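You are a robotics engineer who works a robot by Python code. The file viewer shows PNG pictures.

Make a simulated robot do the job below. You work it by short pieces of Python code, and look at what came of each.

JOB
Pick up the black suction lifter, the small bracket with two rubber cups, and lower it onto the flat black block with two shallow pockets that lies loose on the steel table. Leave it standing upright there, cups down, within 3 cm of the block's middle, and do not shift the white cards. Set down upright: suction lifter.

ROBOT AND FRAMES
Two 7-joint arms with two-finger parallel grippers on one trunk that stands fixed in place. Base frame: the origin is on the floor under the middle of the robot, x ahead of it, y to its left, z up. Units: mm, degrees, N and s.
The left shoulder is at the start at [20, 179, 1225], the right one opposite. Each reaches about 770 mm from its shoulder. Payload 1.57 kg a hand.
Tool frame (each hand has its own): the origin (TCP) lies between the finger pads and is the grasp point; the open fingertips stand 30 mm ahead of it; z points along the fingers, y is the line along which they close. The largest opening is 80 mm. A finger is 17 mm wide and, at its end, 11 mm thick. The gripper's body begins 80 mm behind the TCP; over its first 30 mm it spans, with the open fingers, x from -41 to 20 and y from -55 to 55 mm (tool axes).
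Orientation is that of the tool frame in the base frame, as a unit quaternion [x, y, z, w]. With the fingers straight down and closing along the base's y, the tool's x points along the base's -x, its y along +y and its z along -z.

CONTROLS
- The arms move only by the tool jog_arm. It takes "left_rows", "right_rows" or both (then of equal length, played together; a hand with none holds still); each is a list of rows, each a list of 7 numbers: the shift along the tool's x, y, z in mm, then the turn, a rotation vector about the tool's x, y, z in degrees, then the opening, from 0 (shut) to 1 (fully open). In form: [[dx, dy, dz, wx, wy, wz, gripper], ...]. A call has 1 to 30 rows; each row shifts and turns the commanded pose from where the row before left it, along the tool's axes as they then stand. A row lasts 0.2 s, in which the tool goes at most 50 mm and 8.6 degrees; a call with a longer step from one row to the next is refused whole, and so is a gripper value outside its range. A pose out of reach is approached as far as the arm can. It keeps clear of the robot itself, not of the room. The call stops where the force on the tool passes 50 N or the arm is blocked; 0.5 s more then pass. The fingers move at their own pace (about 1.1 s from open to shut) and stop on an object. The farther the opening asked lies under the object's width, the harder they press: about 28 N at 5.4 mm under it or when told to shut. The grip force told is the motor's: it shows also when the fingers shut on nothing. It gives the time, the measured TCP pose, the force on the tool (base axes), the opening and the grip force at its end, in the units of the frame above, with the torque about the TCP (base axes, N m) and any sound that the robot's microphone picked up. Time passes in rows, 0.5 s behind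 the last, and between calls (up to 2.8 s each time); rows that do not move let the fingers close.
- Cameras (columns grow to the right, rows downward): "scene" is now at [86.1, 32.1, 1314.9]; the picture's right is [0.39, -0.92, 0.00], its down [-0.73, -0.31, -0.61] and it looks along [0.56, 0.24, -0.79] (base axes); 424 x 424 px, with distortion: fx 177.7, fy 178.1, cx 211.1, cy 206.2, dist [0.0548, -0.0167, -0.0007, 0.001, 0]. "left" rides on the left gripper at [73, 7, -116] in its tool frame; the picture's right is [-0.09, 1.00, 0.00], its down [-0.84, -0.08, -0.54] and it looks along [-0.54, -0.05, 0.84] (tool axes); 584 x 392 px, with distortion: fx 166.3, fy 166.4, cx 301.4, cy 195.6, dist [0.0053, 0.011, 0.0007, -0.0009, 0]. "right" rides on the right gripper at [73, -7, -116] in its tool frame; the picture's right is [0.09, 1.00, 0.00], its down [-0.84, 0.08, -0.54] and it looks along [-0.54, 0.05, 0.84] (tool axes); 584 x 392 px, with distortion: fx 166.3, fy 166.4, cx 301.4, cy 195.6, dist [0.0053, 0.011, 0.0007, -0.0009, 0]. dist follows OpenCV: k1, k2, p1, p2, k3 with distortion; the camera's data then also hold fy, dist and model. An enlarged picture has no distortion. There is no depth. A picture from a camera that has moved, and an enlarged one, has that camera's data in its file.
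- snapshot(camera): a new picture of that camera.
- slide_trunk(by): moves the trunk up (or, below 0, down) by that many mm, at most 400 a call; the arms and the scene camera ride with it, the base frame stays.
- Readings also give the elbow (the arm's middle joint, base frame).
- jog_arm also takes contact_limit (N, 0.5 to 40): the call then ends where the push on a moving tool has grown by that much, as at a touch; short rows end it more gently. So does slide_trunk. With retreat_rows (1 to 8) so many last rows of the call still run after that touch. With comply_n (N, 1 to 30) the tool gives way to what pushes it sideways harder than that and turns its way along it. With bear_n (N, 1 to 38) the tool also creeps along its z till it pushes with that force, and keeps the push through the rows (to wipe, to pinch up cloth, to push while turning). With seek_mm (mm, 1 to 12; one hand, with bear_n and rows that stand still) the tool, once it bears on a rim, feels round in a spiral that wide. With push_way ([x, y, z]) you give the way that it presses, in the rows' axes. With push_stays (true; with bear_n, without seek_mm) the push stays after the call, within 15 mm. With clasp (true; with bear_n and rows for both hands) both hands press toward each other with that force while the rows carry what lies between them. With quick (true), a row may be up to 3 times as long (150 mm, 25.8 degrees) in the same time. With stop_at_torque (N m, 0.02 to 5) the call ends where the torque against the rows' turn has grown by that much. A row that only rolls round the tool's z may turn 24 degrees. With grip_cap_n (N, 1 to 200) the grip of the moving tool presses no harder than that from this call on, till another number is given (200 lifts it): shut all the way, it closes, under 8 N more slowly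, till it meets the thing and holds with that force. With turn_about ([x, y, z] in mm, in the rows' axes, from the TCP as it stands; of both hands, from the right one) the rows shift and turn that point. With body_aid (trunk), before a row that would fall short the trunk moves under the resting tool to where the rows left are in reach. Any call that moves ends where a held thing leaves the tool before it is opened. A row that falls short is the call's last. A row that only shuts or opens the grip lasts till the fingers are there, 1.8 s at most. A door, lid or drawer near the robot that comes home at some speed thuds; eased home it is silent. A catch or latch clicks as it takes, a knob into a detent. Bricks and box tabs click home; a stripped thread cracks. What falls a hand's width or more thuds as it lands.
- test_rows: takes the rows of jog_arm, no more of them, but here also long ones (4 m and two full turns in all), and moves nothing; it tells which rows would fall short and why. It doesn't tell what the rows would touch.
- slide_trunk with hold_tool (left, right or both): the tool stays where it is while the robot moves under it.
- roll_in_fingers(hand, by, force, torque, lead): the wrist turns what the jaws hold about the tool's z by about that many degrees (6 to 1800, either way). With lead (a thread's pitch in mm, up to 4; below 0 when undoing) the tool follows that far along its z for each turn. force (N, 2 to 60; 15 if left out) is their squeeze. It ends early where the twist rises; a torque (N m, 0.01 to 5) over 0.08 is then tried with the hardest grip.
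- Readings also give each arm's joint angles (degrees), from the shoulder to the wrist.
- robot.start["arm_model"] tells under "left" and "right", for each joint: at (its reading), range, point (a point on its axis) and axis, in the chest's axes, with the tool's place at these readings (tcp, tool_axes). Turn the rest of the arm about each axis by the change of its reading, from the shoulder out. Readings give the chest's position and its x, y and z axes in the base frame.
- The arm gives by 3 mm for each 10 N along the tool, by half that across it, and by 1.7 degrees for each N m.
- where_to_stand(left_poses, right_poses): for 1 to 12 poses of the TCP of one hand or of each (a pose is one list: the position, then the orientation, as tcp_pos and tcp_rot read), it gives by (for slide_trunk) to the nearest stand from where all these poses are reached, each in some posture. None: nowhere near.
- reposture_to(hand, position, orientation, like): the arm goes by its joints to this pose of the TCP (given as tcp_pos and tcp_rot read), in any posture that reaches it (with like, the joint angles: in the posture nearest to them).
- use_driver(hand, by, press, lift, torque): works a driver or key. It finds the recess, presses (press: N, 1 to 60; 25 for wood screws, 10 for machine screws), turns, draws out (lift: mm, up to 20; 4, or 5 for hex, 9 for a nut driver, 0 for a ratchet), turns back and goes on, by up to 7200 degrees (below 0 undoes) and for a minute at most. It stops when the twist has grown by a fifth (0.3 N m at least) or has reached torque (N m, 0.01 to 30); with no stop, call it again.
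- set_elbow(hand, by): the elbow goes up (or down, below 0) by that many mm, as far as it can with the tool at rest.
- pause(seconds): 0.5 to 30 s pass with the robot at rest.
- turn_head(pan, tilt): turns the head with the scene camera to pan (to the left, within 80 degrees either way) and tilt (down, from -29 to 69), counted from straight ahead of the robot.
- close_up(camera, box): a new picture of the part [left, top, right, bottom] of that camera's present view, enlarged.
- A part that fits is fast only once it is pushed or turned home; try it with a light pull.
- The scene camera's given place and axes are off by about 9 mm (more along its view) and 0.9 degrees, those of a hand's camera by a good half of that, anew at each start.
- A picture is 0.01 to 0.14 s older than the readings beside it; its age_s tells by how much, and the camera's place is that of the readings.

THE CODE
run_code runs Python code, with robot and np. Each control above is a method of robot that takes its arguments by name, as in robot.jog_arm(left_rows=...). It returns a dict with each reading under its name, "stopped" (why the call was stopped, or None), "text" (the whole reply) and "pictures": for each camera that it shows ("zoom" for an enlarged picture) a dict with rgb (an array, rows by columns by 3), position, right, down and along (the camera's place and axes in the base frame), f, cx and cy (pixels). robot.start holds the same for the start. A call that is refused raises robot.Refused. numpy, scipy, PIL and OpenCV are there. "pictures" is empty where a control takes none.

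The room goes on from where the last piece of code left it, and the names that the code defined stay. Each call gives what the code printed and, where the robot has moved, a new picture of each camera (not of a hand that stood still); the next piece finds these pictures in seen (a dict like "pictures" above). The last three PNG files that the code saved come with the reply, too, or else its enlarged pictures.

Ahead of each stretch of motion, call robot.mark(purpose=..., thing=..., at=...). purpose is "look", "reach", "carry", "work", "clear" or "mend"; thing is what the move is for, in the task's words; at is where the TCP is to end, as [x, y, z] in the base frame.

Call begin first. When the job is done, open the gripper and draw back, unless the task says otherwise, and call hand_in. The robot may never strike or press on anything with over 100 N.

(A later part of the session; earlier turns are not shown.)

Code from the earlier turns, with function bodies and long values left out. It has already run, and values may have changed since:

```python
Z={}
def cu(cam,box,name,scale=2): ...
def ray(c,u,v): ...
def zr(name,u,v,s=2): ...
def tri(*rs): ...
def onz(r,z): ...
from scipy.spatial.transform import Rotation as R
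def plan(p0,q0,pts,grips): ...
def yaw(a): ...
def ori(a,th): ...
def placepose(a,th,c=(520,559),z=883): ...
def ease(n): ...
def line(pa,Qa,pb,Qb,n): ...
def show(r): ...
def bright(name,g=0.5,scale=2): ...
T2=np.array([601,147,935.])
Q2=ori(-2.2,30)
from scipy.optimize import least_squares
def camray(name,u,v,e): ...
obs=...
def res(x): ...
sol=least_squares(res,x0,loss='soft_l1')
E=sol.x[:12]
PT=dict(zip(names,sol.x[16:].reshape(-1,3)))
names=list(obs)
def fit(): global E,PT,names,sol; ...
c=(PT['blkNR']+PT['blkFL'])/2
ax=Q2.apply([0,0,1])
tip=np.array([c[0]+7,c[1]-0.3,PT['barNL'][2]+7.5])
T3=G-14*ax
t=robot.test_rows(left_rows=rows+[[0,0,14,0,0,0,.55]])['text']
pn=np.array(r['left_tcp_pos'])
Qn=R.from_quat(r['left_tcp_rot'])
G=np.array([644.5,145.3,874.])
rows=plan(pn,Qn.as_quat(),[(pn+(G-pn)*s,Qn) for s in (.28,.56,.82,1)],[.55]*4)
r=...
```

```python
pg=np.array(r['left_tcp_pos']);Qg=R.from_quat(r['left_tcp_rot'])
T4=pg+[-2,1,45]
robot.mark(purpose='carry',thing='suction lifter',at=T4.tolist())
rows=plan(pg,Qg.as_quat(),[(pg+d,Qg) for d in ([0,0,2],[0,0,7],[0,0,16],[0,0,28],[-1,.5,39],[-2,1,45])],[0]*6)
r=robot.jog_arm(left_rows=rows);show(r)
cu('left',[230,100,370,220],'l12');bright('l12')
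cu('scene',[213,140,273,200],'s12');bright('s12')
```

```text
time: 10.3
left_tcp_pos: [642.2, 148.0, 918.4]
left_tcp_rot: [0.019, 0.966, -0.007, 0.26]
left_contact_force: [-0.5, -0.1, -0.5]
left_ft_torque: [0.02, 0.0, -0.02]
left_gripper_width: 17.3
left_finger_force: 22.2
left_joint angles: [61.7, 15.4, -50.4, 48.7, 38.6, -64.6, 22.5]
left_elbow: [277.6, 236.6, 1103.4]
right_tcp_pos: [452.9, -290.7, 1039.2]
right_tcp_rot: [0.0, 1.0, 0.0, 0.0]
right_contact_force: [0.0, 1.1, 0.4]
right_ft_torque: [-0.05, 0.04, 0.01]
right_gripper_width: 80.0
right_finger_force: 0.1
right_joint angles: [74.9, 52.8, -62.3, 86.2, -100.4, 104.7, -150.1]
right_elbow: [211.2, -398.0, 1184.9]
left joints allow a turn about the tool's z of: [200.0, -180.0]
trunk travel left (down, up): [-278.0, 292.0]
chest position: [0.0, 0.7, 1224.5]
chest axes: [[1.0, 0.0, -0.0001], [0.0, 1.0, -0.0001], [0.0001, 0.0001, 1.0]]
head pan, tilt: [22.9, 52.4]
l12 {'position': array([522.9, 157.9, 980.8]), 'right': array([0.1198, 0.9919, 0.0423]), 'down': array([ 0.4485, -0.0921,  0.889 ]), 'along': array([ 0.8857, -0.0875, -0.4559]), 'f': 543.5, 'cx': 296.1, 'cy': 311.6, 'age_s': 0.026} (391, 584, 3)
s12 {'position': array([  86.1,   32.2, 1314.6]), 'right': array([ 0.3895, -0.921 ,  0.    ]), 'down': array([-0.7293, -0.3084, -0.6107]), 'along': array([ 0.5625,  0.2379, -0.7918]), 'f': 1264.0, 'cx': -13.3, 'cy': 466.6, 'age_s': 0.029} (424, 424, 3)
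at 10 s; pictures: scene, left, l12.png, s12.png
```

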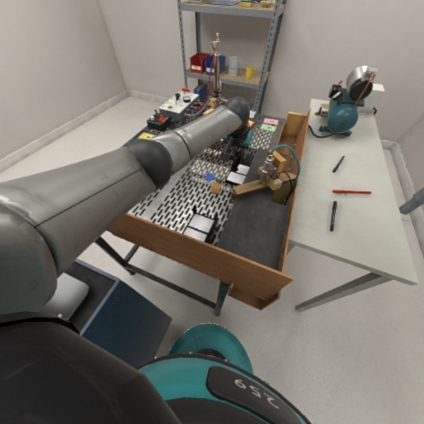

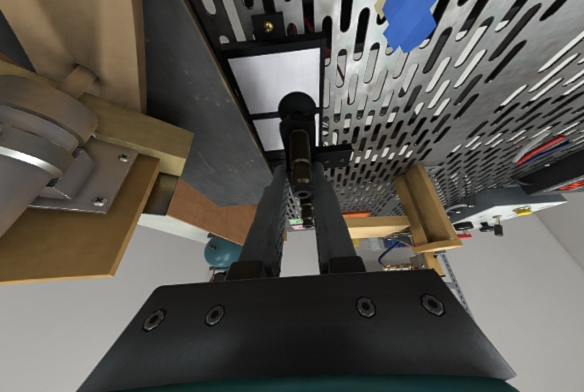

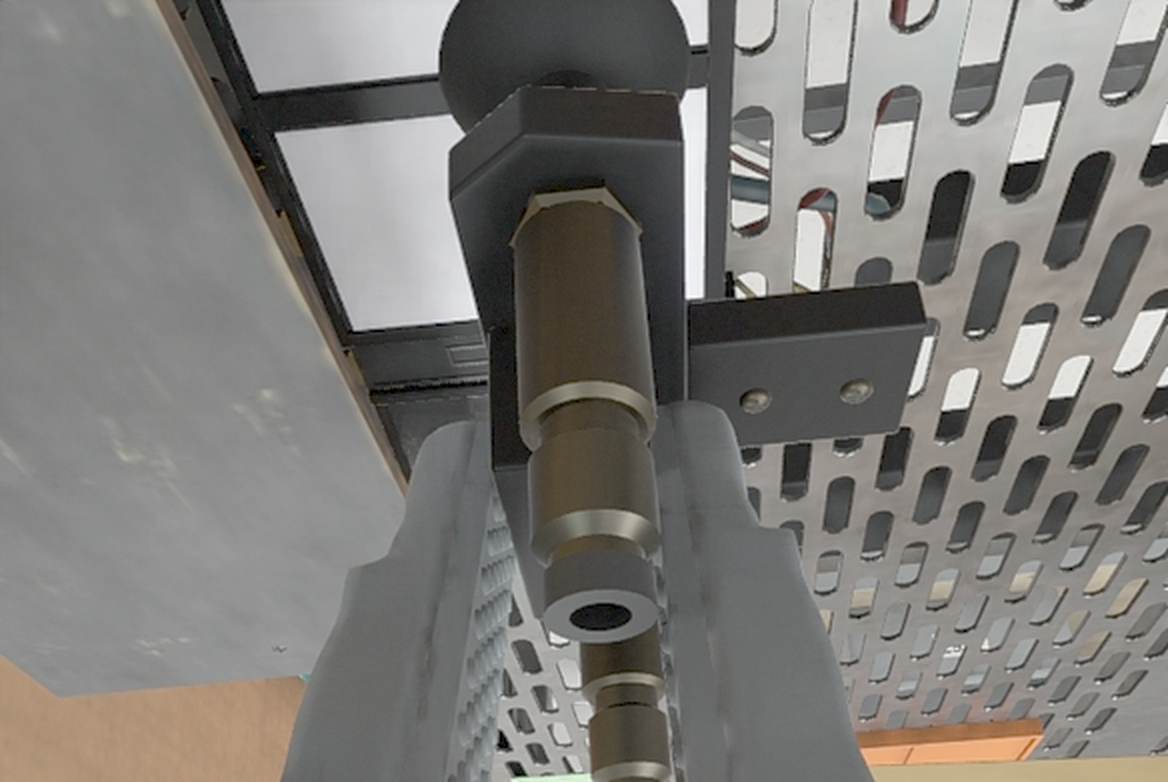

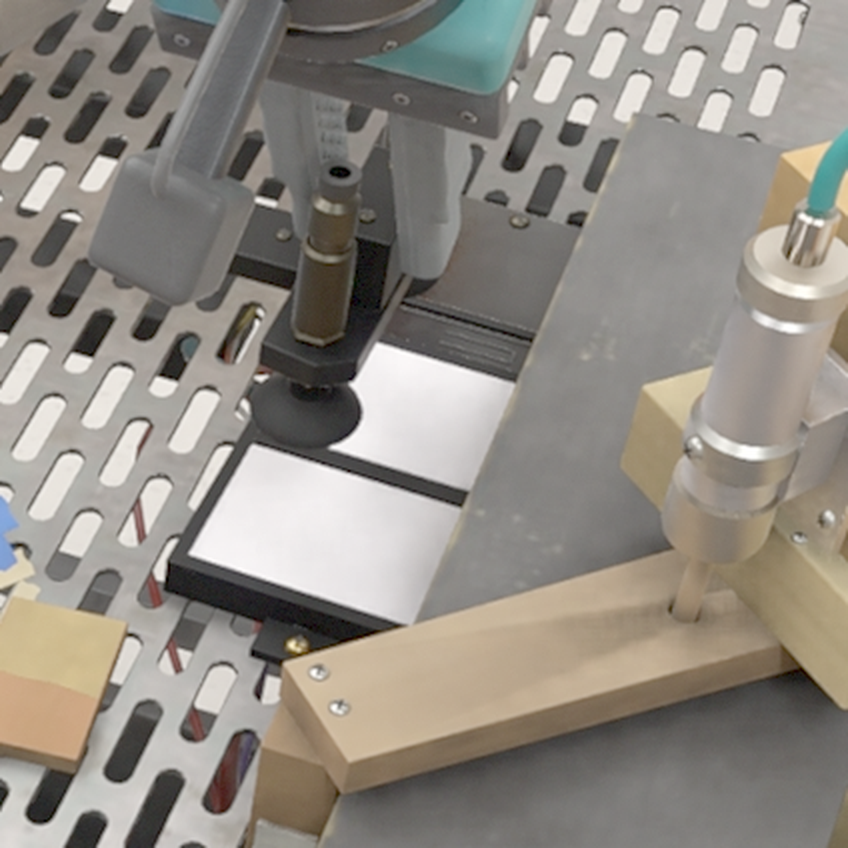

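```python
for z in (813,816.7):
    A,B,Cc,Dd=[onz(camray('s3',*p,E),z) for p in [(619,416),(420,253),(208,357),(395,527)]];F=onz(camray('l2',897,316,E),z)
    print(z,A,B,Cc,Dd,F,'centre',(A+F)/2,(Cc+Dd)/2,'yaw',np.degrees(np.arctan2(-(B-A)[0],(B-A)[1])),np.linalg.norm(B-A),np.linalg.norm(B-F))
Lc=np.array([650.5,150.4,816.4]) # middle between the cups' rims at the grasp
Lt=Qg.inv().apply(Lc-pg);print(Lt)
pn=np.array(r['left_tcp_pos']);Qn=R.from_quat(r['left_tcp_rot'])
BC=(A+F)/2
def tgt(dyaw,c):
    Q=R.from_euler('z',dyaw,degrees=True)*Qg
    return np.array(c,float)-Q.apply(Lt),Q
for dz in (0,40,70,100):
  for dy in (-10,-5,0,5,10,15):
    p,Q=tgt(dy,BC+[0,0,dz]);w=p-Q.apply([0,0,210])
    print(dz,dy,round(np.linalg.norm(w-[20,179,1225])),robot.test_rows(left_rows=plan(pn,Qn.as_quat(),[(p,Q)],[0]))['text'][:120])
```

```text
813 [576.  508.6 813. ] [609.5 587.8 813. ] [557.2 610.  813. ] [524.  533.1 813. ] [505.3 629.5 813. ] centre [540.65 569.05 813.  ] [540.6  571.55 813.  ] yaw -22.92738026793264 85.99354626947297 112.23426393040586
816.7 [572.4 505.1 816.7] [605.7 583.8 816.7] [553.8 605.8 816.7] [520.8 529.4 816.7] [501.9 626.3 816.7] centre [537.15 565.7  816.7 ] [537.3 567.6 816.7] yaw -22.9344753921797 85.45513442737068 112.16367504678159
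[22.70987529  4.93464081 50.50723596]
0 -10 601 left hand would fall short: row 1 (row 1: the arm is stretched; short by 74.0 mm and 2.0 degrees; no clear posture reach
0 -5 593 left hand would fall short: row 1 (row 1: the arm is stretched; short by 61.0 mm and 1.0 degrees; no clear posture reach
0 0 587 left hand would fall short: row 1 (row 1: the arm is stretched; short by 47.0 mm and 0.0 degrees; the last pose is in re
0 5 581 left hand would fall short: row 1 (row 1: the arm is stretched; short by 35.0 mm and 0.0 degrees; the last pose is in re
0 10 575 left hand would fall short: row 1 (row 1: the arm is stretched; short by 23.0 mm and 1.0 degrees; the last pose is in re
0 15 571 left hand would fall short: row 1 (row 1: the arm is stretched; short by 12.0 mm and 0.0 degrees; the last pose is in re
40 -10 591 left hand would fall short: row 1 (row 1: the arm is stretched; short by 49.0 mm and 1.0 degrees; no clear posture reach
40 -5 583 left hand would fall short: row 1 (row 1: the arm is stretched; short by 37.0 mm and 0.0 degrees; no clear posture reach
40 0 576 left hand would fall short: row 1 (row 1: the arm is stretched; short by 23.0 mm and 0.0 degrees; the last pose is in re
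40 5 570 left hand would fall short: row 1 (row 1: the arm is stretched; short by 9.0 mm and 0.0 degrees; the last pose is in rea
40 10 565 every row is in reach
40 15 560 every row is in reach
70 -10 585 left hand would fall short: row 1 (row 1: the arm is stretched; short by 37.0 mm and 1.0 degrees; no clear posture reach
70 -5 577 left hand would fall short: row 1 (row 1: the arm is stretched; short by 24.0 mm and 0.0 degrees; no clear posture reach
70 0 570 left hand would fall short: row 1 (row 1: the arm is stretched; short by 9.0 mm and 0.0 degrees; the last pose is in rea
70 5 564 every row is in reach
70 10 558 every row is in reach
70 15 554 every row is in reach
100 -10 580 left hand would fall short: row 1 (row 1: the arm is stretched; short by 29.0 mm and 1.0 degrees; no clear posture reach
100 -5 572 left hand would fall short: row 1 (row 1: the arm is stretched; short by 13.0 mm and 0.0 degrees; no clear posture reach
100 0 565 every row is in reach
100 5 559 every row is in reach
100 10 554 every row is in reach
100 15 549 every row is in reach
at 10 s; pictures: scene
```

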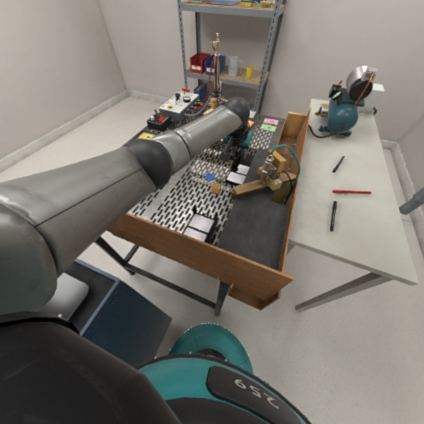

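```python
T5,Q5=tgt(8,BC+[-1,-2,110])
rows=plan(pn,Qn.as_quat(),line(pn,Qn,T5,Q5,16),[0]*16)
t=robot.test_rows(left_rows=rows)['text'];print(t,T5)
if 'every row' in t:
    robot.mark(purpose='carry',thing='suction lifter',at=T5.tolist())
    r=robot.jog_arm(left_rows=rows);show(r)
    cu('left',[200,10,400,150],'l13');bright('l13')
    cu('scene',[30,90,200,260],'s13');bright('s13',.7)
```

```text
every row is in reach [530.93369735 558.42267239 981.8       ]
time: 13.8
left_tcp_pos: [529.8, 556.4, 982.3]
left_tcp_rot: [-0.048, 0.965, 0.014, 0.256]
left_contact_force: [0.0, 0.7, -1.0]
left_ft_torque: [-0.03, 0.01, -0.01]
left_gripper_width: 17.3
left_finger_force: 21.9
left_joint angles: [62.1, 53.1, -33.3, 35.9, 64.5, -67.2, -23.4]
left_elbow: [198.3, 405.7, 1155.9]
right_tcp_pos: [452.9, -290.6, 1039.4]
right_tcp_rot: [0.0, 1.0, 0.0, 0.0]
right_contact_force: [0.3, -0.8, -0.5]
right_ft_torque: [-0.03, 0.02, 0.0]
right_gripper_width: 80.0
right_finger_force: 0.1
right_joint angles: [74.9, 52.8, -62.3, 86.2, -100.4, 104.7, -150.1]
right_elbow: [212.5, -396.5, 1185.1]
left joints allow a turn about the tool's z of: [150.0, -200.0]
trunk travel left (down, up): [-278.0, 292.0]
chest position: [-0.1, 0.7, 1224.8]
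chest axes: [[1.0, 0.0, 0.0], [0.0, 1.0, -0.0001], [0.0, 0.0001, 1.0]]
head pan, tilt: [22.9, 52.4]
l13 {'position': array([ 409.5,  549.8, 1045.4]), 'right': array([-0.017 ,  0.9987,  0.0467]), 'down': array([ 0.4613, -0.0336,  0.8866]), 'along': array([ 0.8871,  0.0365, -0.4602]), 'f': 477.0, 'cx': 295.3, 'cy': 521.7, 'age_s': 0.04} (391, 584, 3)
s13 {'position': array([  86. ,   32.3, 1315. ]), 'right': array([ 3.896e-01, -9.210e-01,  1.000e-04]), 'down': array([-0.7292, -0.3085, -0.6108]), 'along': array([ 0.5626,  0.2379, -0.7918]), 'f': 451.3, 'cx': 447.9, 'cy': 288.2, 'age_s': 0.043} (424, 424, 3)
at 14 s; pictures: scene, left, l13.png, s13.png
```

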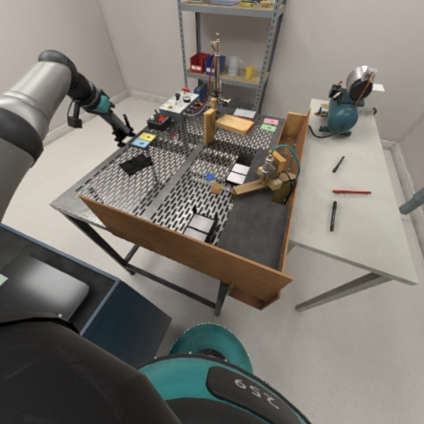

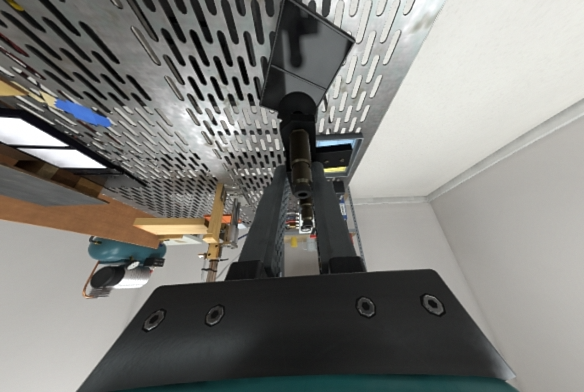

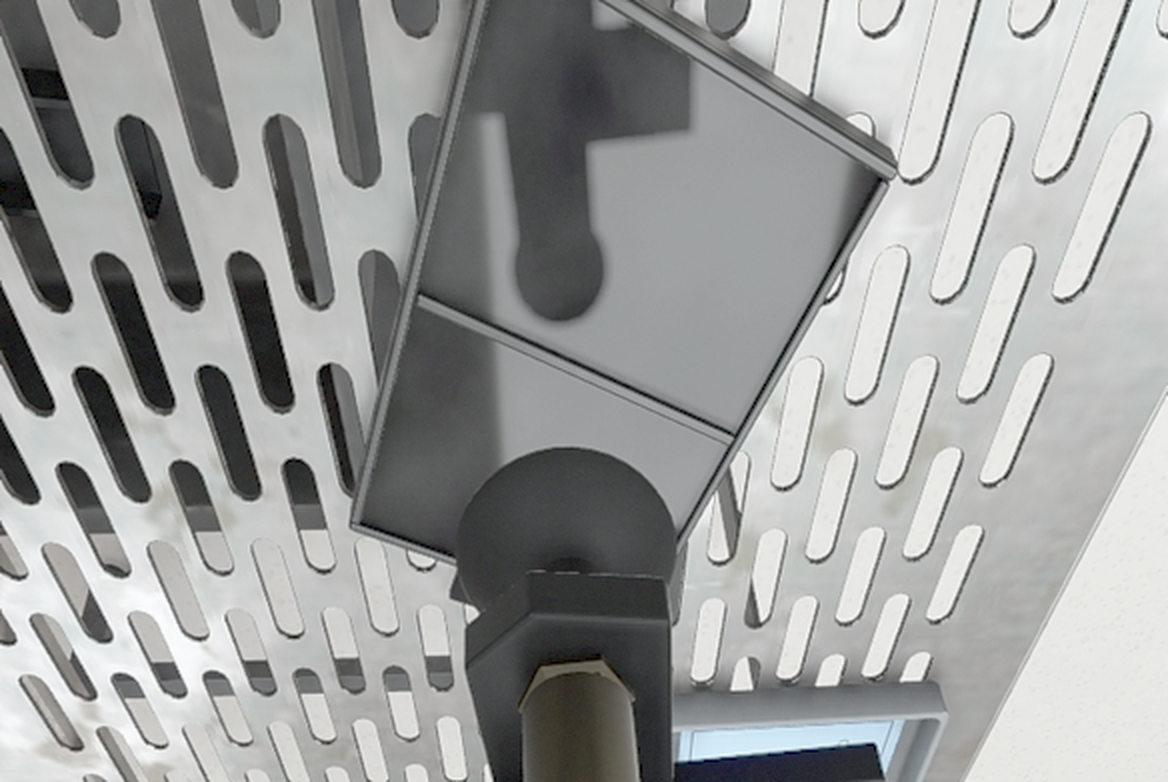

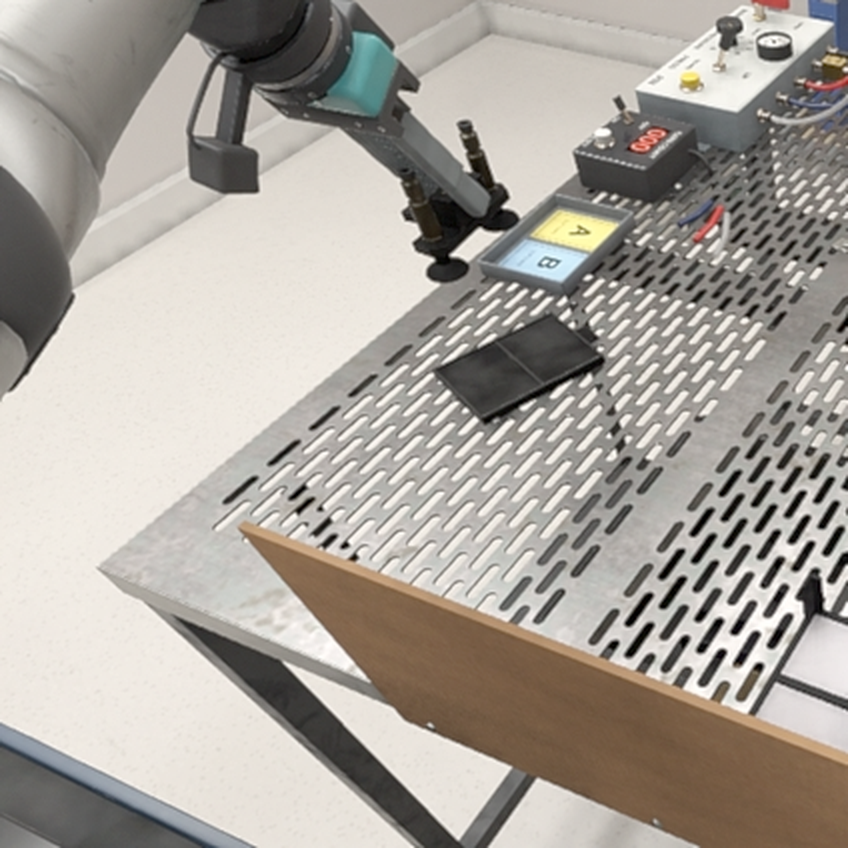

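```python
cu('scene',[105,120,165,180],'s14');bright('s14',.6)
obs['blockC'].append(('l13',351,527))
obs['blockF']=[('l2',897,316),('l13',897,174)]
obs['blockD']=[('s3',395,527),('l13',414,296)]
obs['blockE']=[('s3',208,357),('l13',738,442)]
fit()
pn=np.array(r['left_tcp_pos']);Qn=R.from_quat(r['left_tcp_rot'])
print('lifter base',pn+Qn.apply(Lt))
print('block',(PT['blockC']+PT['blockF'])/2,(PT['blockD']+PT['blockE'])/2)
Z['S0']=robot.start['pictures']['scene'];Z['L0']=robot.start['pictures']['left']
print('board',tri(camray('s13',245,524,E),camray('L0',414,97,E)))
```

```text
s14 {'position': array([  86. ,   32.3, 1315. ]), 'right': array([ 3.896e-01, -9.210e-01,  1.000e-04]), 'down': array([-0.7292, -0.3085, -0.6108]), 'along': array([ 0.5626,  0.2379, -0.7918]), 'f': 1276.3, 'cx': 750.2, 'cy': 608.2, 'age_s': 0.043} (424, 424, 3)
[ 2.73 -4.52  4.47 -0.03  0.23  0.14  2.37  3.26  6.61 -0.23  0.48  0.61] [ 21.8  33.5  18.7 -91.9] 40.05219949659147
cardc [599.4 176.  812.3]
scr1 [655.6 185.2 839.4]
scr2 [655.1 171.2 839.4]
cup [618.6 150.9 813.2]
neartop [619.8 150.1 888.6]
fartop [688.1 147.6 888.7]
farscrew [665.5 145.5 861.8]
nearscrew [643.5 146.8 860. ]
blkNR [634.2 137.9 860.4]
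blkFR [673.3 136.1 860.1]
blkFL [674.2 154.2 860.4]
tabNL [644.  193.2 838.9]
tabFL [667.6 192.5 838.3]
barNL [610.9 162.9 838.4]
brass [584.1 138.7 805.1]
blockC [575.8 507.3 811.5]
tape1 [565.7 232.8 801. ]
tape2 [603.7 270.7 801.9]
tape3 [602.1 229.3 800.8]
woodc [572.5 184.8 806.9]
D1 [1055.2   66.7  794.6]
D2 [1057.6  144.3  796.5]
boardc [811.3 171.5 903.2]
blockwood [617.6  68.2 893.6]
cylscrew [563.   49.8 924.7]
blockF [503.4 627.6 813.4]
blockD [523.6 531.1 812. ]
blockE [553.2 603.9 815.4]
lifter base [534.58593679 561.97535398 927.19028909]
block [539.58062105 567.47590872 812.47519712] [538.39268068 567.54424719 813.71093265]
board (array([243. , 453.3, 966.7]), [0.5, 0.5])
at 14 s; pictures: s14.png
```

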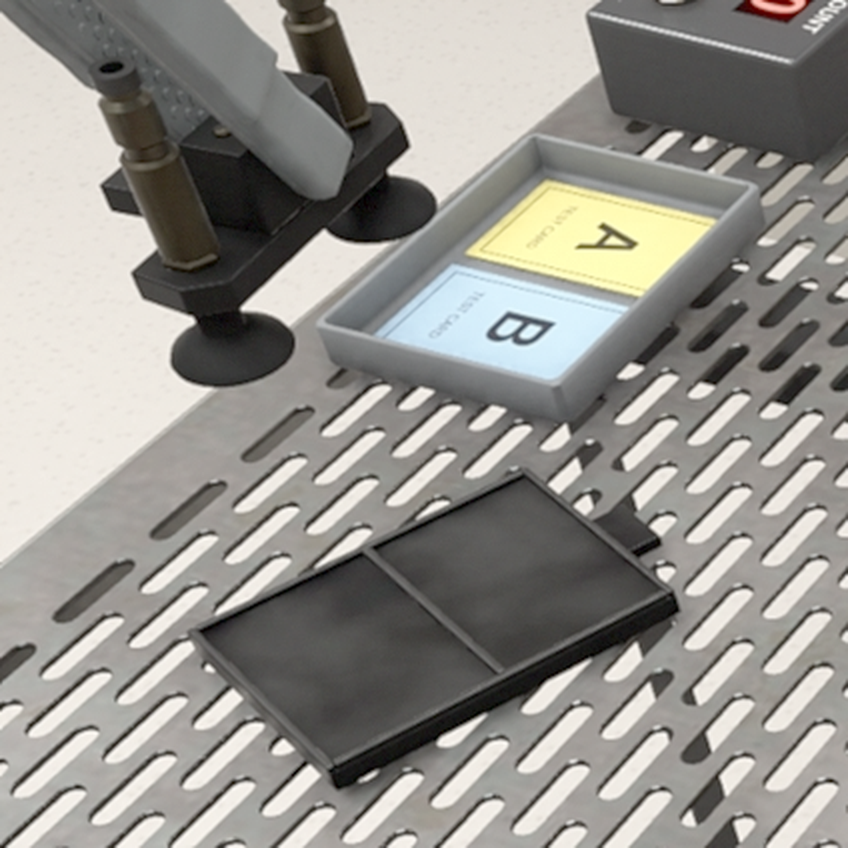

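```python
Lc=np.array([653.2,150.4,813.2]);Lt=Qg.inv().apply(Lc-pg)
robot.mark(purpose='carry',thing='suction lifter',at=(pn+[0,0,-97]).tolist())
r=robot.slide_trunk(by=-97);show(r)
cu('left',[210,50,390,190],'l15');bright('l15')
cu('scene',[85,95,155,165],'s15');bright('s15',.6)
```

```text
time: 15.4
left_tcp_pos: [531.1, 557.1, 885.8]
left_tcp_rot: [-0.048, 0.965, 0.014, 0.257]
left_contact_force: [-0.4, -0.6, -1.2]
left_ft_torque: [0.01, -0.01, 0.0]
left_gripper_width: 17.3
left_finger_force: 21.9
left_joint angles: [62.3, 53.1, -33.4, 35.9, 64.5, -67.3, -23.3]
left_elbow: [197.4, 400.7, 1062.1]
right_tcp_pos: [452.6, -290.6, 944.3]
right_tcp_rot: [0.0, 1.0, 0.0, 0.0]
right_contact_force: [0.0, 0.0, -0.1]
right_ft_torque: [-0.02, 0.01, 0.0]
right_gripper_width: 80.0
right_finger_force: 0.1
right_joint angles: [75.0, 52.8, -62.3, 86.2, -100.3, 104.8, -150.1]
right_elbow: [213.0, -395.7, 1089.8]
trunk travel left (down, up): [-181.0, 389.0]
chest position: [-0.6, 0.3, 1128.9]
chest axes: [[1.0, 0.0, 0.0], [0.0, 1.0, 0.0], [0.0, 0.0, 1.0]]
head pan, tilt: [22.9, 52.3]
l15 {'position': array([409.7, 549.2, 950.4]), 'right': array([-0.0188,  0.9987,  0.0475]), 'down': array([ 0.4625, -0.0334,  0.886 ]), 'along': array([ 0.8865,  0.0386, -0.4613]), 'f': 469.4, 'cx': 295.4, 'cy': 407.1, 'age_s': 0.04} (391, 584, 3)
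s15 {'position': array([  86.1,   32.1, 1218. ]), 'right': array([ 0.3895, -0.921 ,  0.    ]), 'down': array([-0.7292, -0.3084, -0.6108]), 'along': array([ 0.5626,  0.2379, -0.7918]), 'f': 1101.9, 'cx': 764.5, 'cy': 672.7, 'age_s': 0.043} (424, 424, 3)
at 15 s; pictures: scene, right, left, l15.png, s15.png
```

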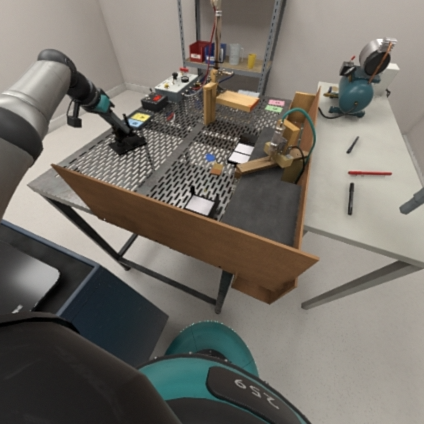

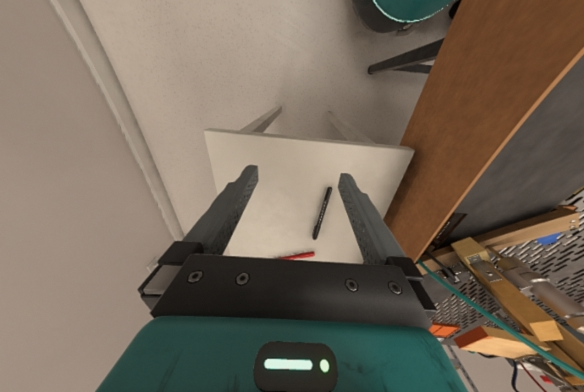

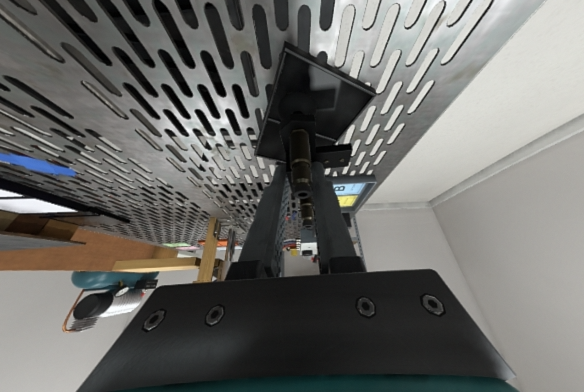

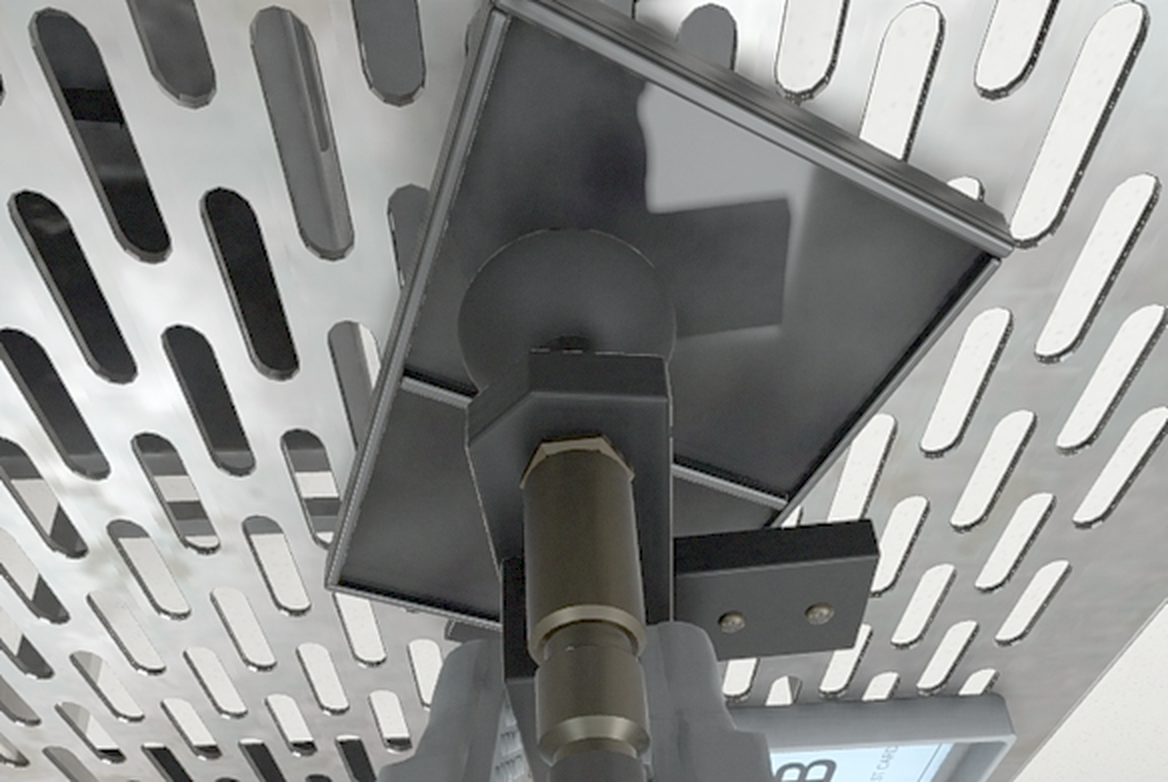

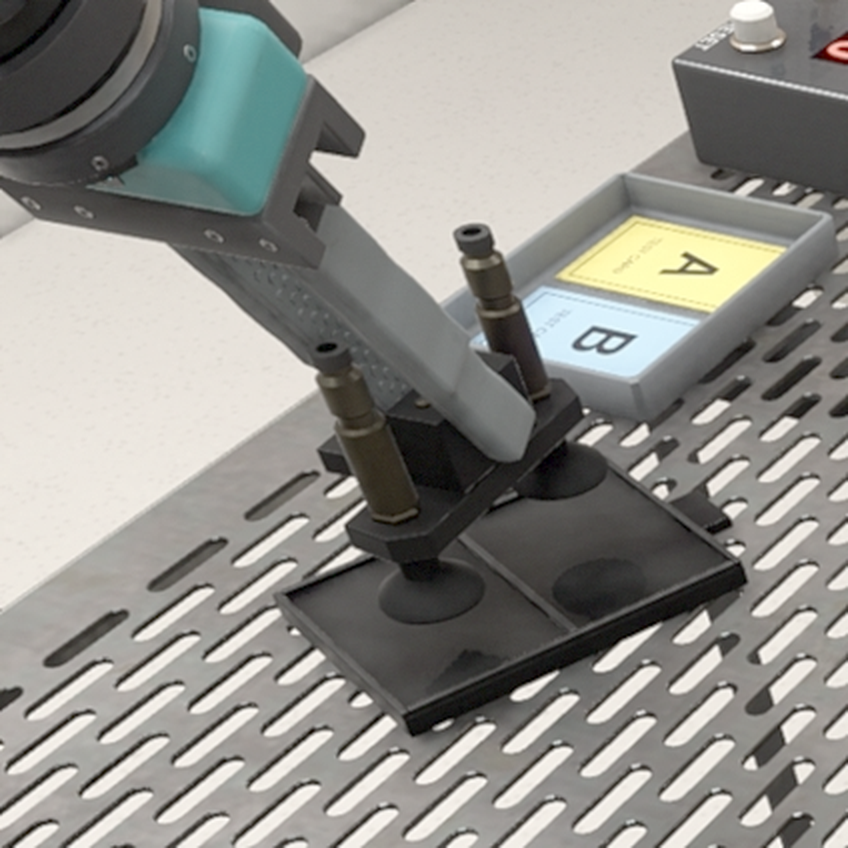

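```python
def T(*os): return tri(*[camray(*o,E) for o in os])
cC=T(('l15',326,587),('s15',742,561),('l13',351,527));cF=T(('l15',1015,250),('s15',275,594),('l13',897,174));cD=T(('l15',394,381),('s15',569,630),('l13',414,296))
nc=T(('l15',567,328),('s15',433,593));print(cC,cF,cD,nc)
pn=np.array(r['left_tcp_pos']);Qn=R.from_quat(r['left_tcp_rot'])
print('model lifter',pn+Qn.apply(Lt))
fc=onz(camray('s15',559,469,E),nc[0][2]);print('far cup',fc)
bc=(cC[0]+cF[0])/2;print('block',bc)
Rb=R.from_euler('z',-22.9,degrees=True)
for p in (nc[0],fc,cC[0],cF[0],cD[0]):print(Rb.inv().apply(p-bc).round(1))
print('tilt',(Qn*Qg.inv()).as_rotvec(degrees=True))
print(robot.test_rows(left_rows=plan(pn,Qn.as_quat(),[(pn+[1,4,-20],Qn)],[0]))['text'])
```

```text
(array([576.4, 506.7, 810.7]), [0.8, 1.0, 0.7]) (array([502.6, 627. , 814. ]), [1.0, 0.7, 0.7]) (array([522.4, 530.6, 814.2]), [0.9, 0.3, 0.8]) (array([501.6, 557.3, 832.1]), [0.7, 0.7])
model lifter [538.64732648 563.07560109 827.48679348]
far cup [572.4 565.9 832.1]
block [539.5  566.85 812.35]
[-31.2 -23.5  19.8]
[30.7 11.9 19.8]
[ 57.4 -41.1  -1.6]
[-57.4  41.1   1.6]
[ -1.6 -40.    1.9]
tilt [0.33426719 0.31042372 8.04052451]
every row is in reach
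at 15 s; pictures: scene
```

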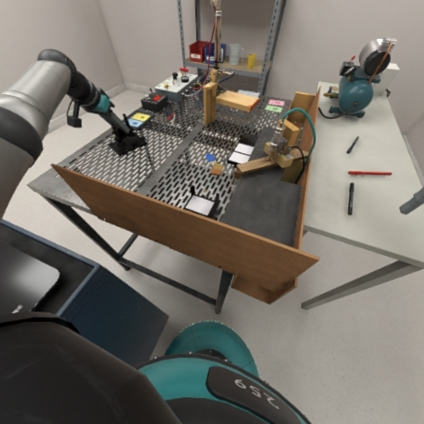

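```python
ds=[[.5,1.3,-3],[1.2,3.2,-6],[1.7,4.5,-9],[1.7,4.5,-11.5]]+[[1.7,4.5,-11.5-1.3*i] for i in range(1,11)]
rows=plan(pn,Qn.as_quat(),[(pn+d,Qn) for d in ds],[0]*len(ds))
t=robot.test_rows(left_rows=rows)['text'];print(t)
if 'every row' in t:
    robot.mark(purpose='carry',thing='suction lifter',at=(pn+[1.7,4.5,-18]).tolist())
    r=robot.jog_arm(left_rows=rows,contact_limit=2.5);show(r)
    cu('left',[210,50,390,190],'l16');bright('l16')
    cu('scene',[95,110,155,170],'s16');bright('s16',.55)
```

```text
every row is in reach
time: 18.4
left_tcp_pos: [532.6, 561.4, 867.0]
left_tcp_rot: [-0.047, 0.965, 0.013, 0.257]
left_contact_force: [0.5, -0.3, 0.5]
left_ft_torque: [0.02, -0.02, -0.04]
left_gripper_width: 17.3
left_finger_force: 22.3
left_joint angles: [64.2, 50.1, -33.2, 27.5, 64.3, -64.0, -28.6]
left_elbow: [206.8, 393.7, 1062.2]
right_tcp_pos: [453.6, -290.4, 942.3]
right_tcp_rot: [0.0, 1.0, 0.0, 0.0]
right_contact_force: [0.2, 1.4, 0.5]
right_ft_torque: [-0.04, -0.04, -0.02]
right_gripper_width: 80.0
right_finger_force: 0.0
right_joint angles: [74.9, 52.8, -62.4, 86.2, -100.4, 104.7, -150.1]
right_elbow: [213.0, -395.7, 1089.8]
left joints allow a turn about the tool's z of: [140.0, -200.0]
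trunk travel left (down, up): [-181.0, 389.0]
chest position: [-0.7, 0.3, 1128.8]
chest axes: [[1.0, 0.0, 0.0001], [0.0, 1.0, 0.0], [-0.0001, 0.0, 1.0]]
head pan, tilt: [22.9, 52.4]
stopped in row 12 (left hand): the force on the tool changed by as much as was asked; the commanded pose now lies on the row's line, as far along as the tool got
l16 {'position': array([410. , 554.7, 929.7]), 'right': array([-0.0187,  0.9987,  0.0481]), 'down': array([ 0.4592, -0.0342,  0.8877]), 'along': array([ 0.8881,  0.0387, -0.4579]), 'f': 469.4, 'cx': 295.4, 'cy': 407.1, 'age_s': 0.045} (391, 584, 3)
s16 {'position': array([  86. ,   32.1, 1218. ]), 'right': array([ 0.3895, -0.921 ,  0.    ]), 'down': array([-0.7292, -0.3084, -0.6109]), 'along': array([ 0.5626,  0.238 , -0.7917]), 'f': 1279.7, 'cx': 820.4, 'cy': 678.3, 'age_s': 0.048} (424, 424, 3)
at 18 s; pictures: scene, left, l16.png, s16.png
```

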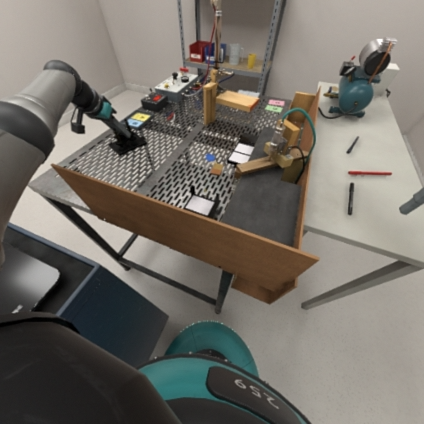

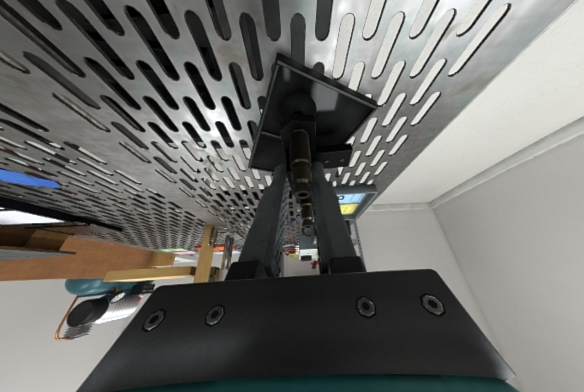

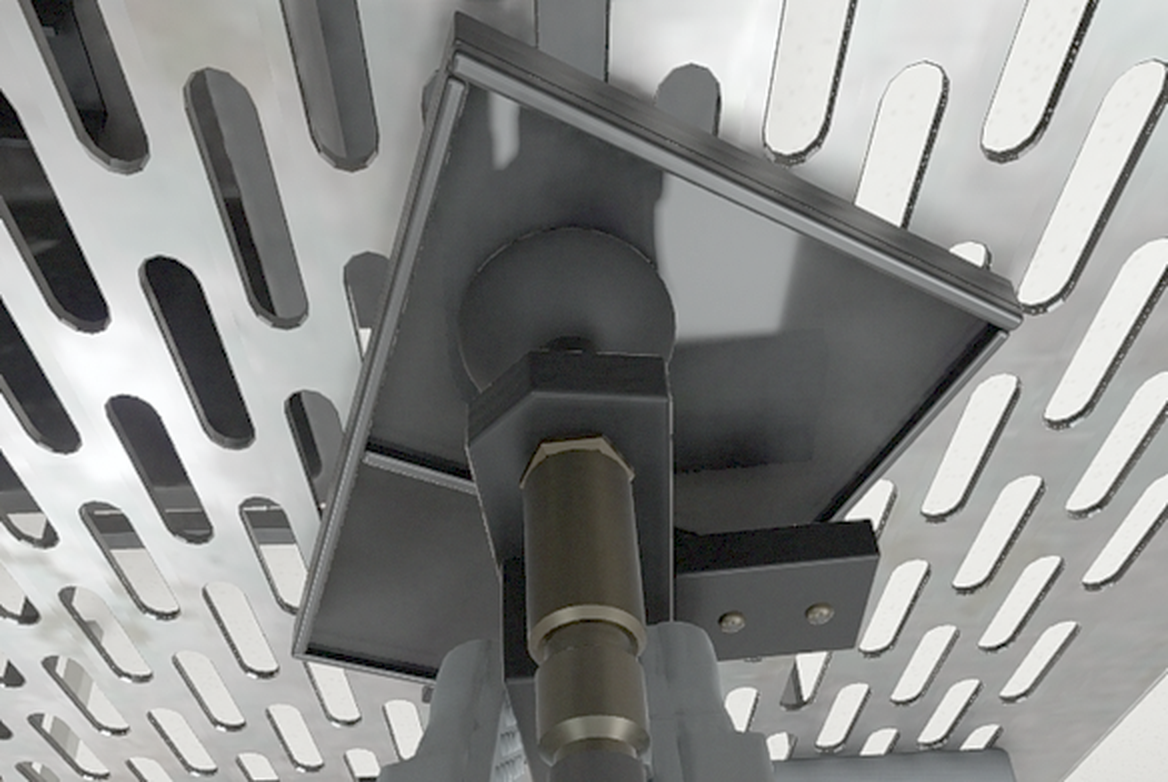

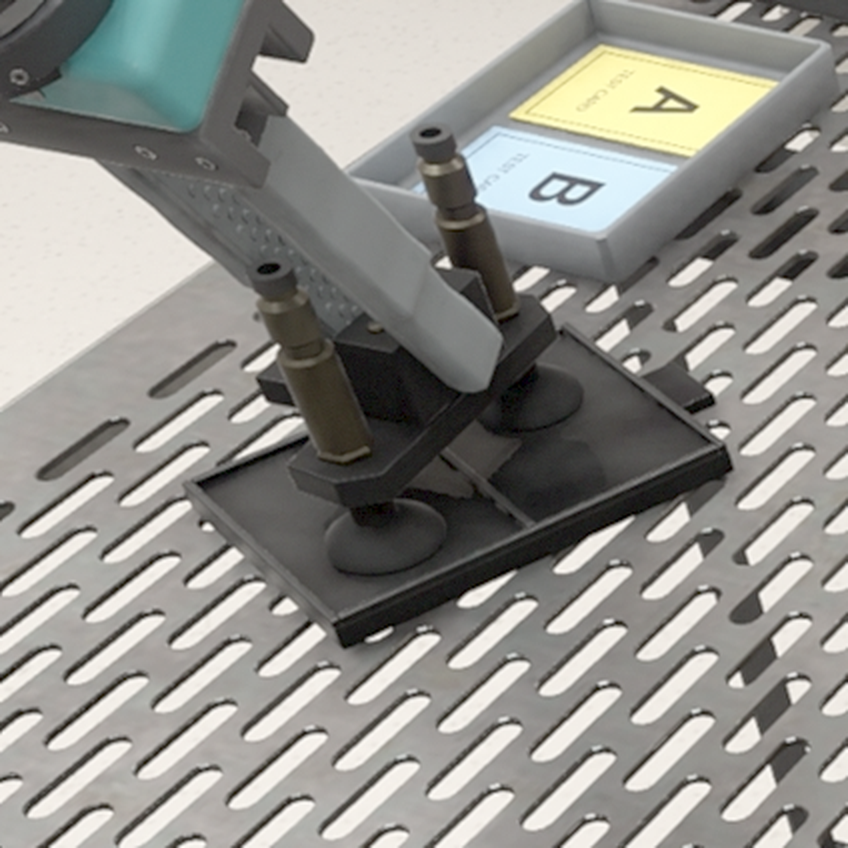

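```python
pn=np.array(r['left_tcp_pos']);Qn=R.from_quat(r['left_tcp_rot'])
back=-Qn.apply([0,0,1]);back[2]=0;back/=np.linalg.norm(back)
T7=pn+back*35+[0,0,120]
robot.mark(purpose='clear',thing='suction lifter',at=T7.tolist())
pts=[(pn,Qn)]*4+line(pn,Qn,T7,Qn,9)
gr=[.3,.42,.42,.42]+[.42,.45,.5,.6,.7,.8,.9,1,1]
rows=plan(pn,Qn.as_quat(),pts,gr)
t=robot.test_rows(left_rows=rows)['text'];print(t)
if 'every row' in t:
    r=robot.jog_arm(left_rows=rows);show(r)
    cu('left',[210,10,390,150],'l17');bright('l17')
    cu('scene',[95,110,155,170],'s17');bright('s17',.55)
    cu('scene',[175,130,275,230],'s18');bright('s18',.8)
```

```text
every row is in reach
time: 21.9
left_tcp_pos: [494.8, 556.8, 987.8]
left_tcp_rot: [-0.049, 0.964, 0.015, 0.26]
left_contact_force: [-0.3, -0.2, 0.3]
left_ft_torque: [0.01, 0.0, 0.0]
left_gripper_width: 79.6
left_finger_force: 0.0
left_joint angles: [63.3, 63.5, -29.9, 55.5, 65.4, -81.7, -13.6]
left_elbow: [157.3, 436.6, 1084.2]
right_tcp_pos: [453.6, -290.3, 942.3]
right_tcp_rot: [0.0, 1.0, 0.0, 0.0]
right_contact_force: [0.5, 0.8, 0.1]
right_ft_torque: [0.01, 0.0, 0.01]
right_gripper_width: 80.0
right_finger_force: 0.0
right_joint angles: [74.9, 52.8, -62.4, 86.2, -100.4, 104.7, -150.1]
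right_elbow: [213.0, -395.7, 1089.8]
left joints allow a turn about the tool's z of: [160.0, -190.0]
trunk travel left (down, up): [-181.0, 389.0]
chest position: [-0.6, 0.3, 1128.8]
chest axes: [[1.0, 0.0, 0.0], [0.0, 1.0, 0.0], [0.0, 0.0, 1.0]]
head pan, tilt: [22.9, 52.4]
l17 {'position': array([ 373.2,  550.3, 1050.8]), 'right': array([-0.0236,  0.9984,  0.0507]), 'down': array([ 0.4569, -0.0344,  0.8888]), 'along': array([ 0.8892,  0.0441, -0.4555]), 'f': 477.0, 'cx': 295.5, 'cy': 521.7, 'age_s': 0.025} (391, 584, 3)
s17 {'position': array([  86.1,   32.2, 1218. ]), 'right': array([ 0.3896, -0.921 ,  0.    ]), 'down': array([-0.7292, -0.3085, -0.6108]), 'along': array([ 0.5626,  0.238 , -0.7918]), 'f': 1279.7, 'cx': 820.4, 'cy': 678.3, 'age_s': 0.029} (424, 424, 3)
s18 {'position': array([  86.1,   32.2, 1218. ]), 'right': array([ 0.3896, -0.921 ,  0.    ]), 'down': array([-0.7292, -0.3085, -0.6108]), 'along': array([ 0.5626,  0.238 , -0.7918]), 'f': 758.6, 'cx': 153.5, 'cy': 321.8, 'age_s': 0.029} (424, 424, 3)
at 22 s; pictures: scene, left, l17.png, s17.png, s18.png
```

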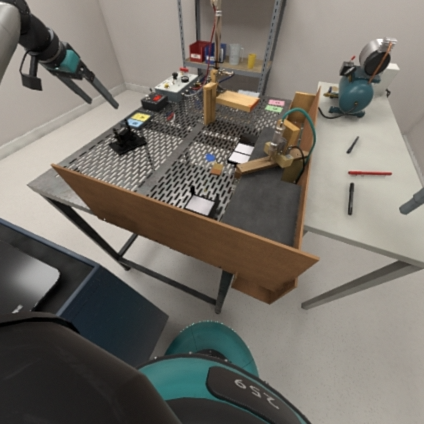

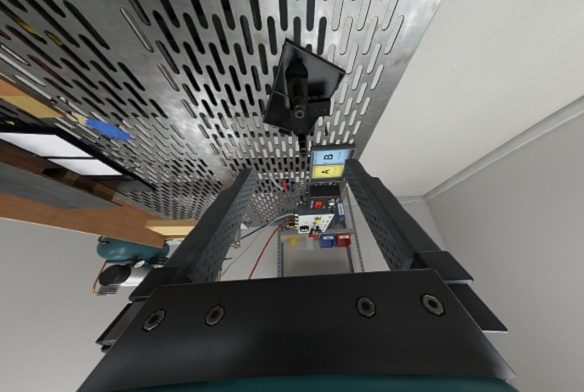

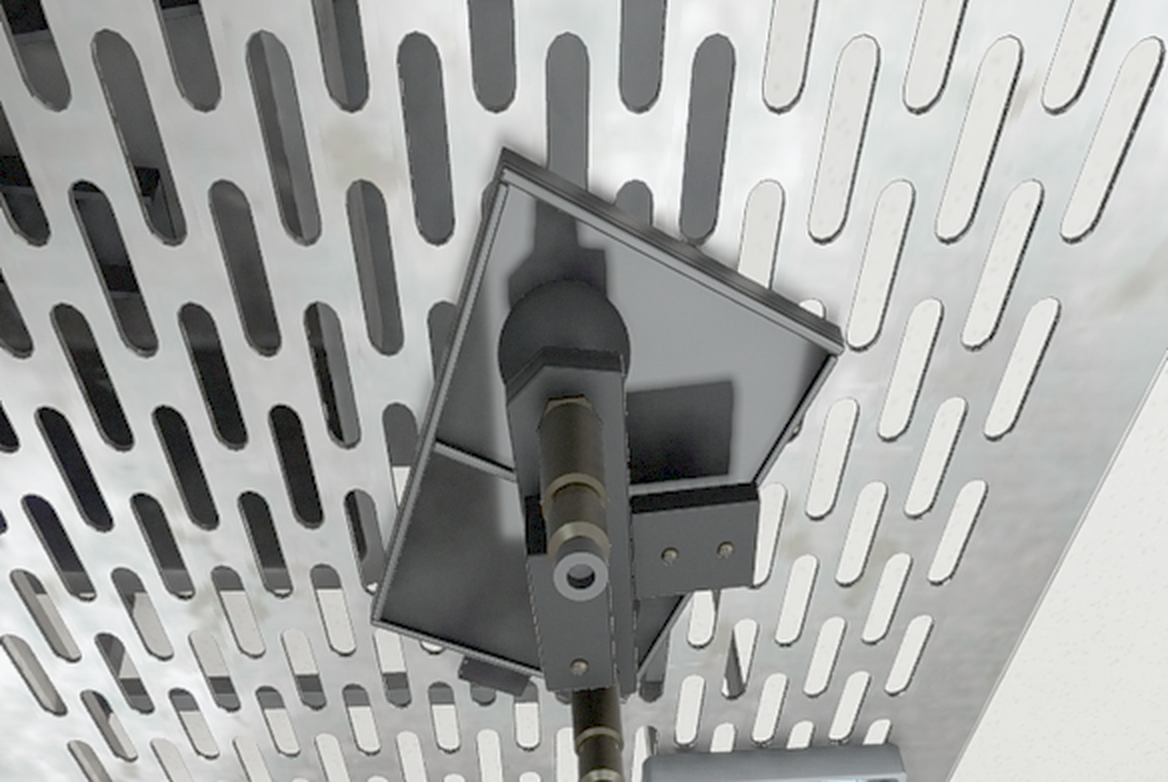

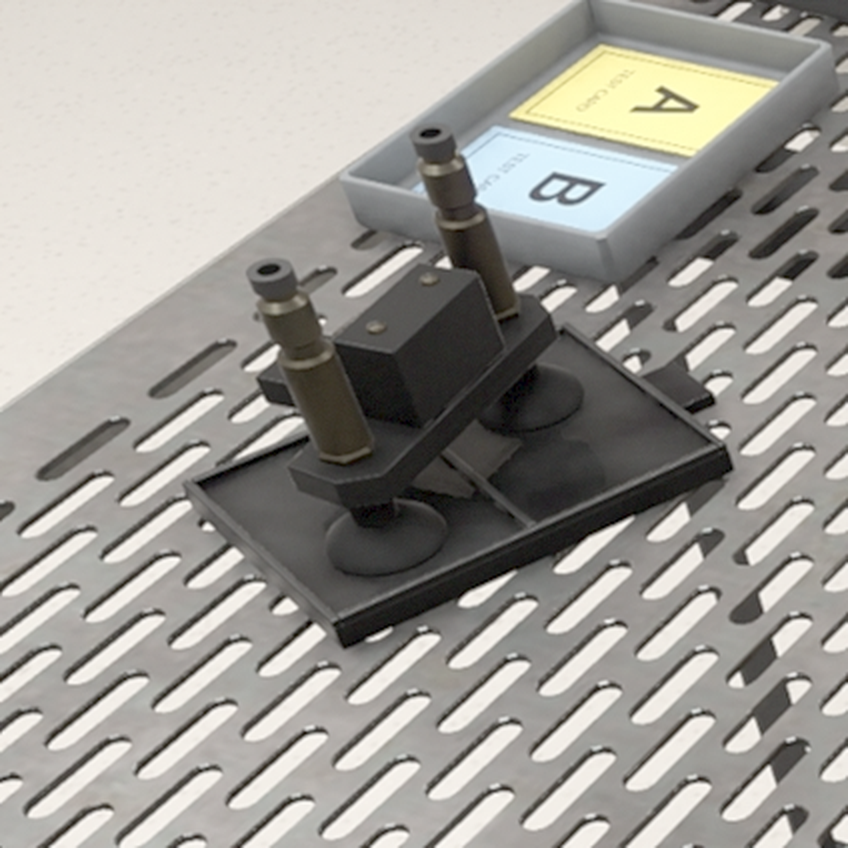

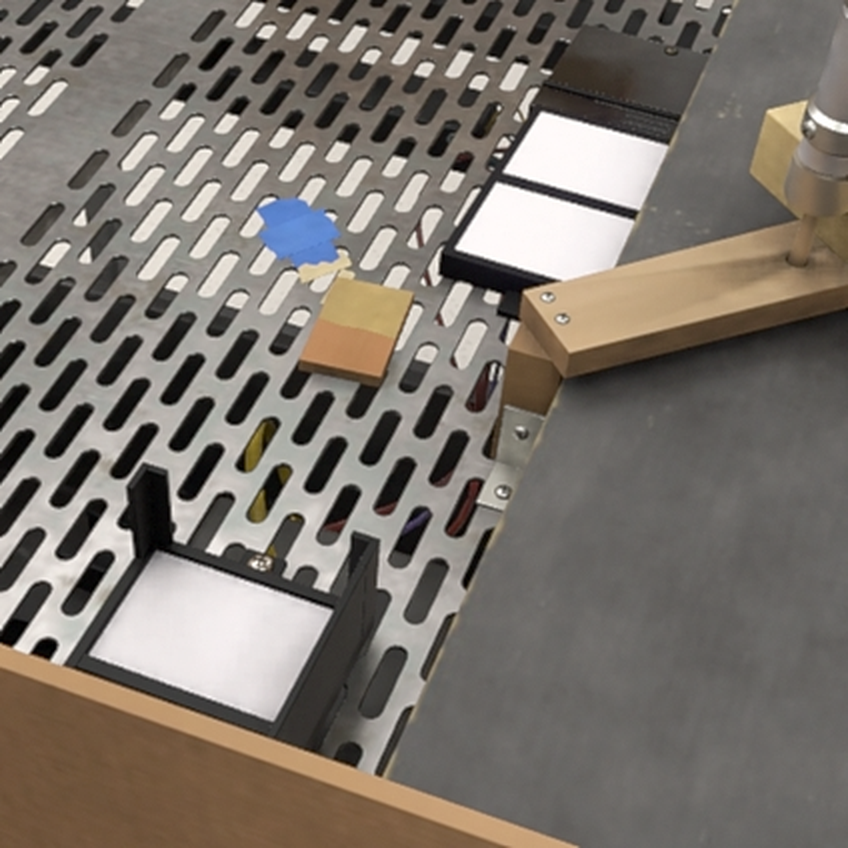

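```python
cups=[onz(camray('s17',*p,E),812) for p in [(387,535),(528,397)]]
cor=[onz(camray('s17',*p,E),813) for p in [(184,484),(565,324),(728,446),(338,622)]]
print('cups mid',np.mean(cups,0),'block mid',np.mean(cor,0))
print('stem top',T(('s17',268,270),('l17',580,574)),'cup',T(('s17',387,535),('l17',564,347)))
print('card corner before/after',onz(camray('s10',192,541,E),812.3),onz(camray('s12',190,541,E),812.3),onz(camray('s18',453,248,E),812.3))
```

```text
cups mid [540.7 568.3 812. ] block mid [539.35  567.175 813.   ]
stem top (array([505.5, 564.5, 885.9]), [1.0, 1.1]) cup (array([504.4, 564.8, 811.5]), [2.1, 2.2])
card corner before/after [604.5 177.7 812.3] [603.9 178.1 812.3] [599.6 176.7 812.3]
at 22 s; pictures: none, as the robot has not moved
```

Request:
hand_in()

```text
Handed in.
```

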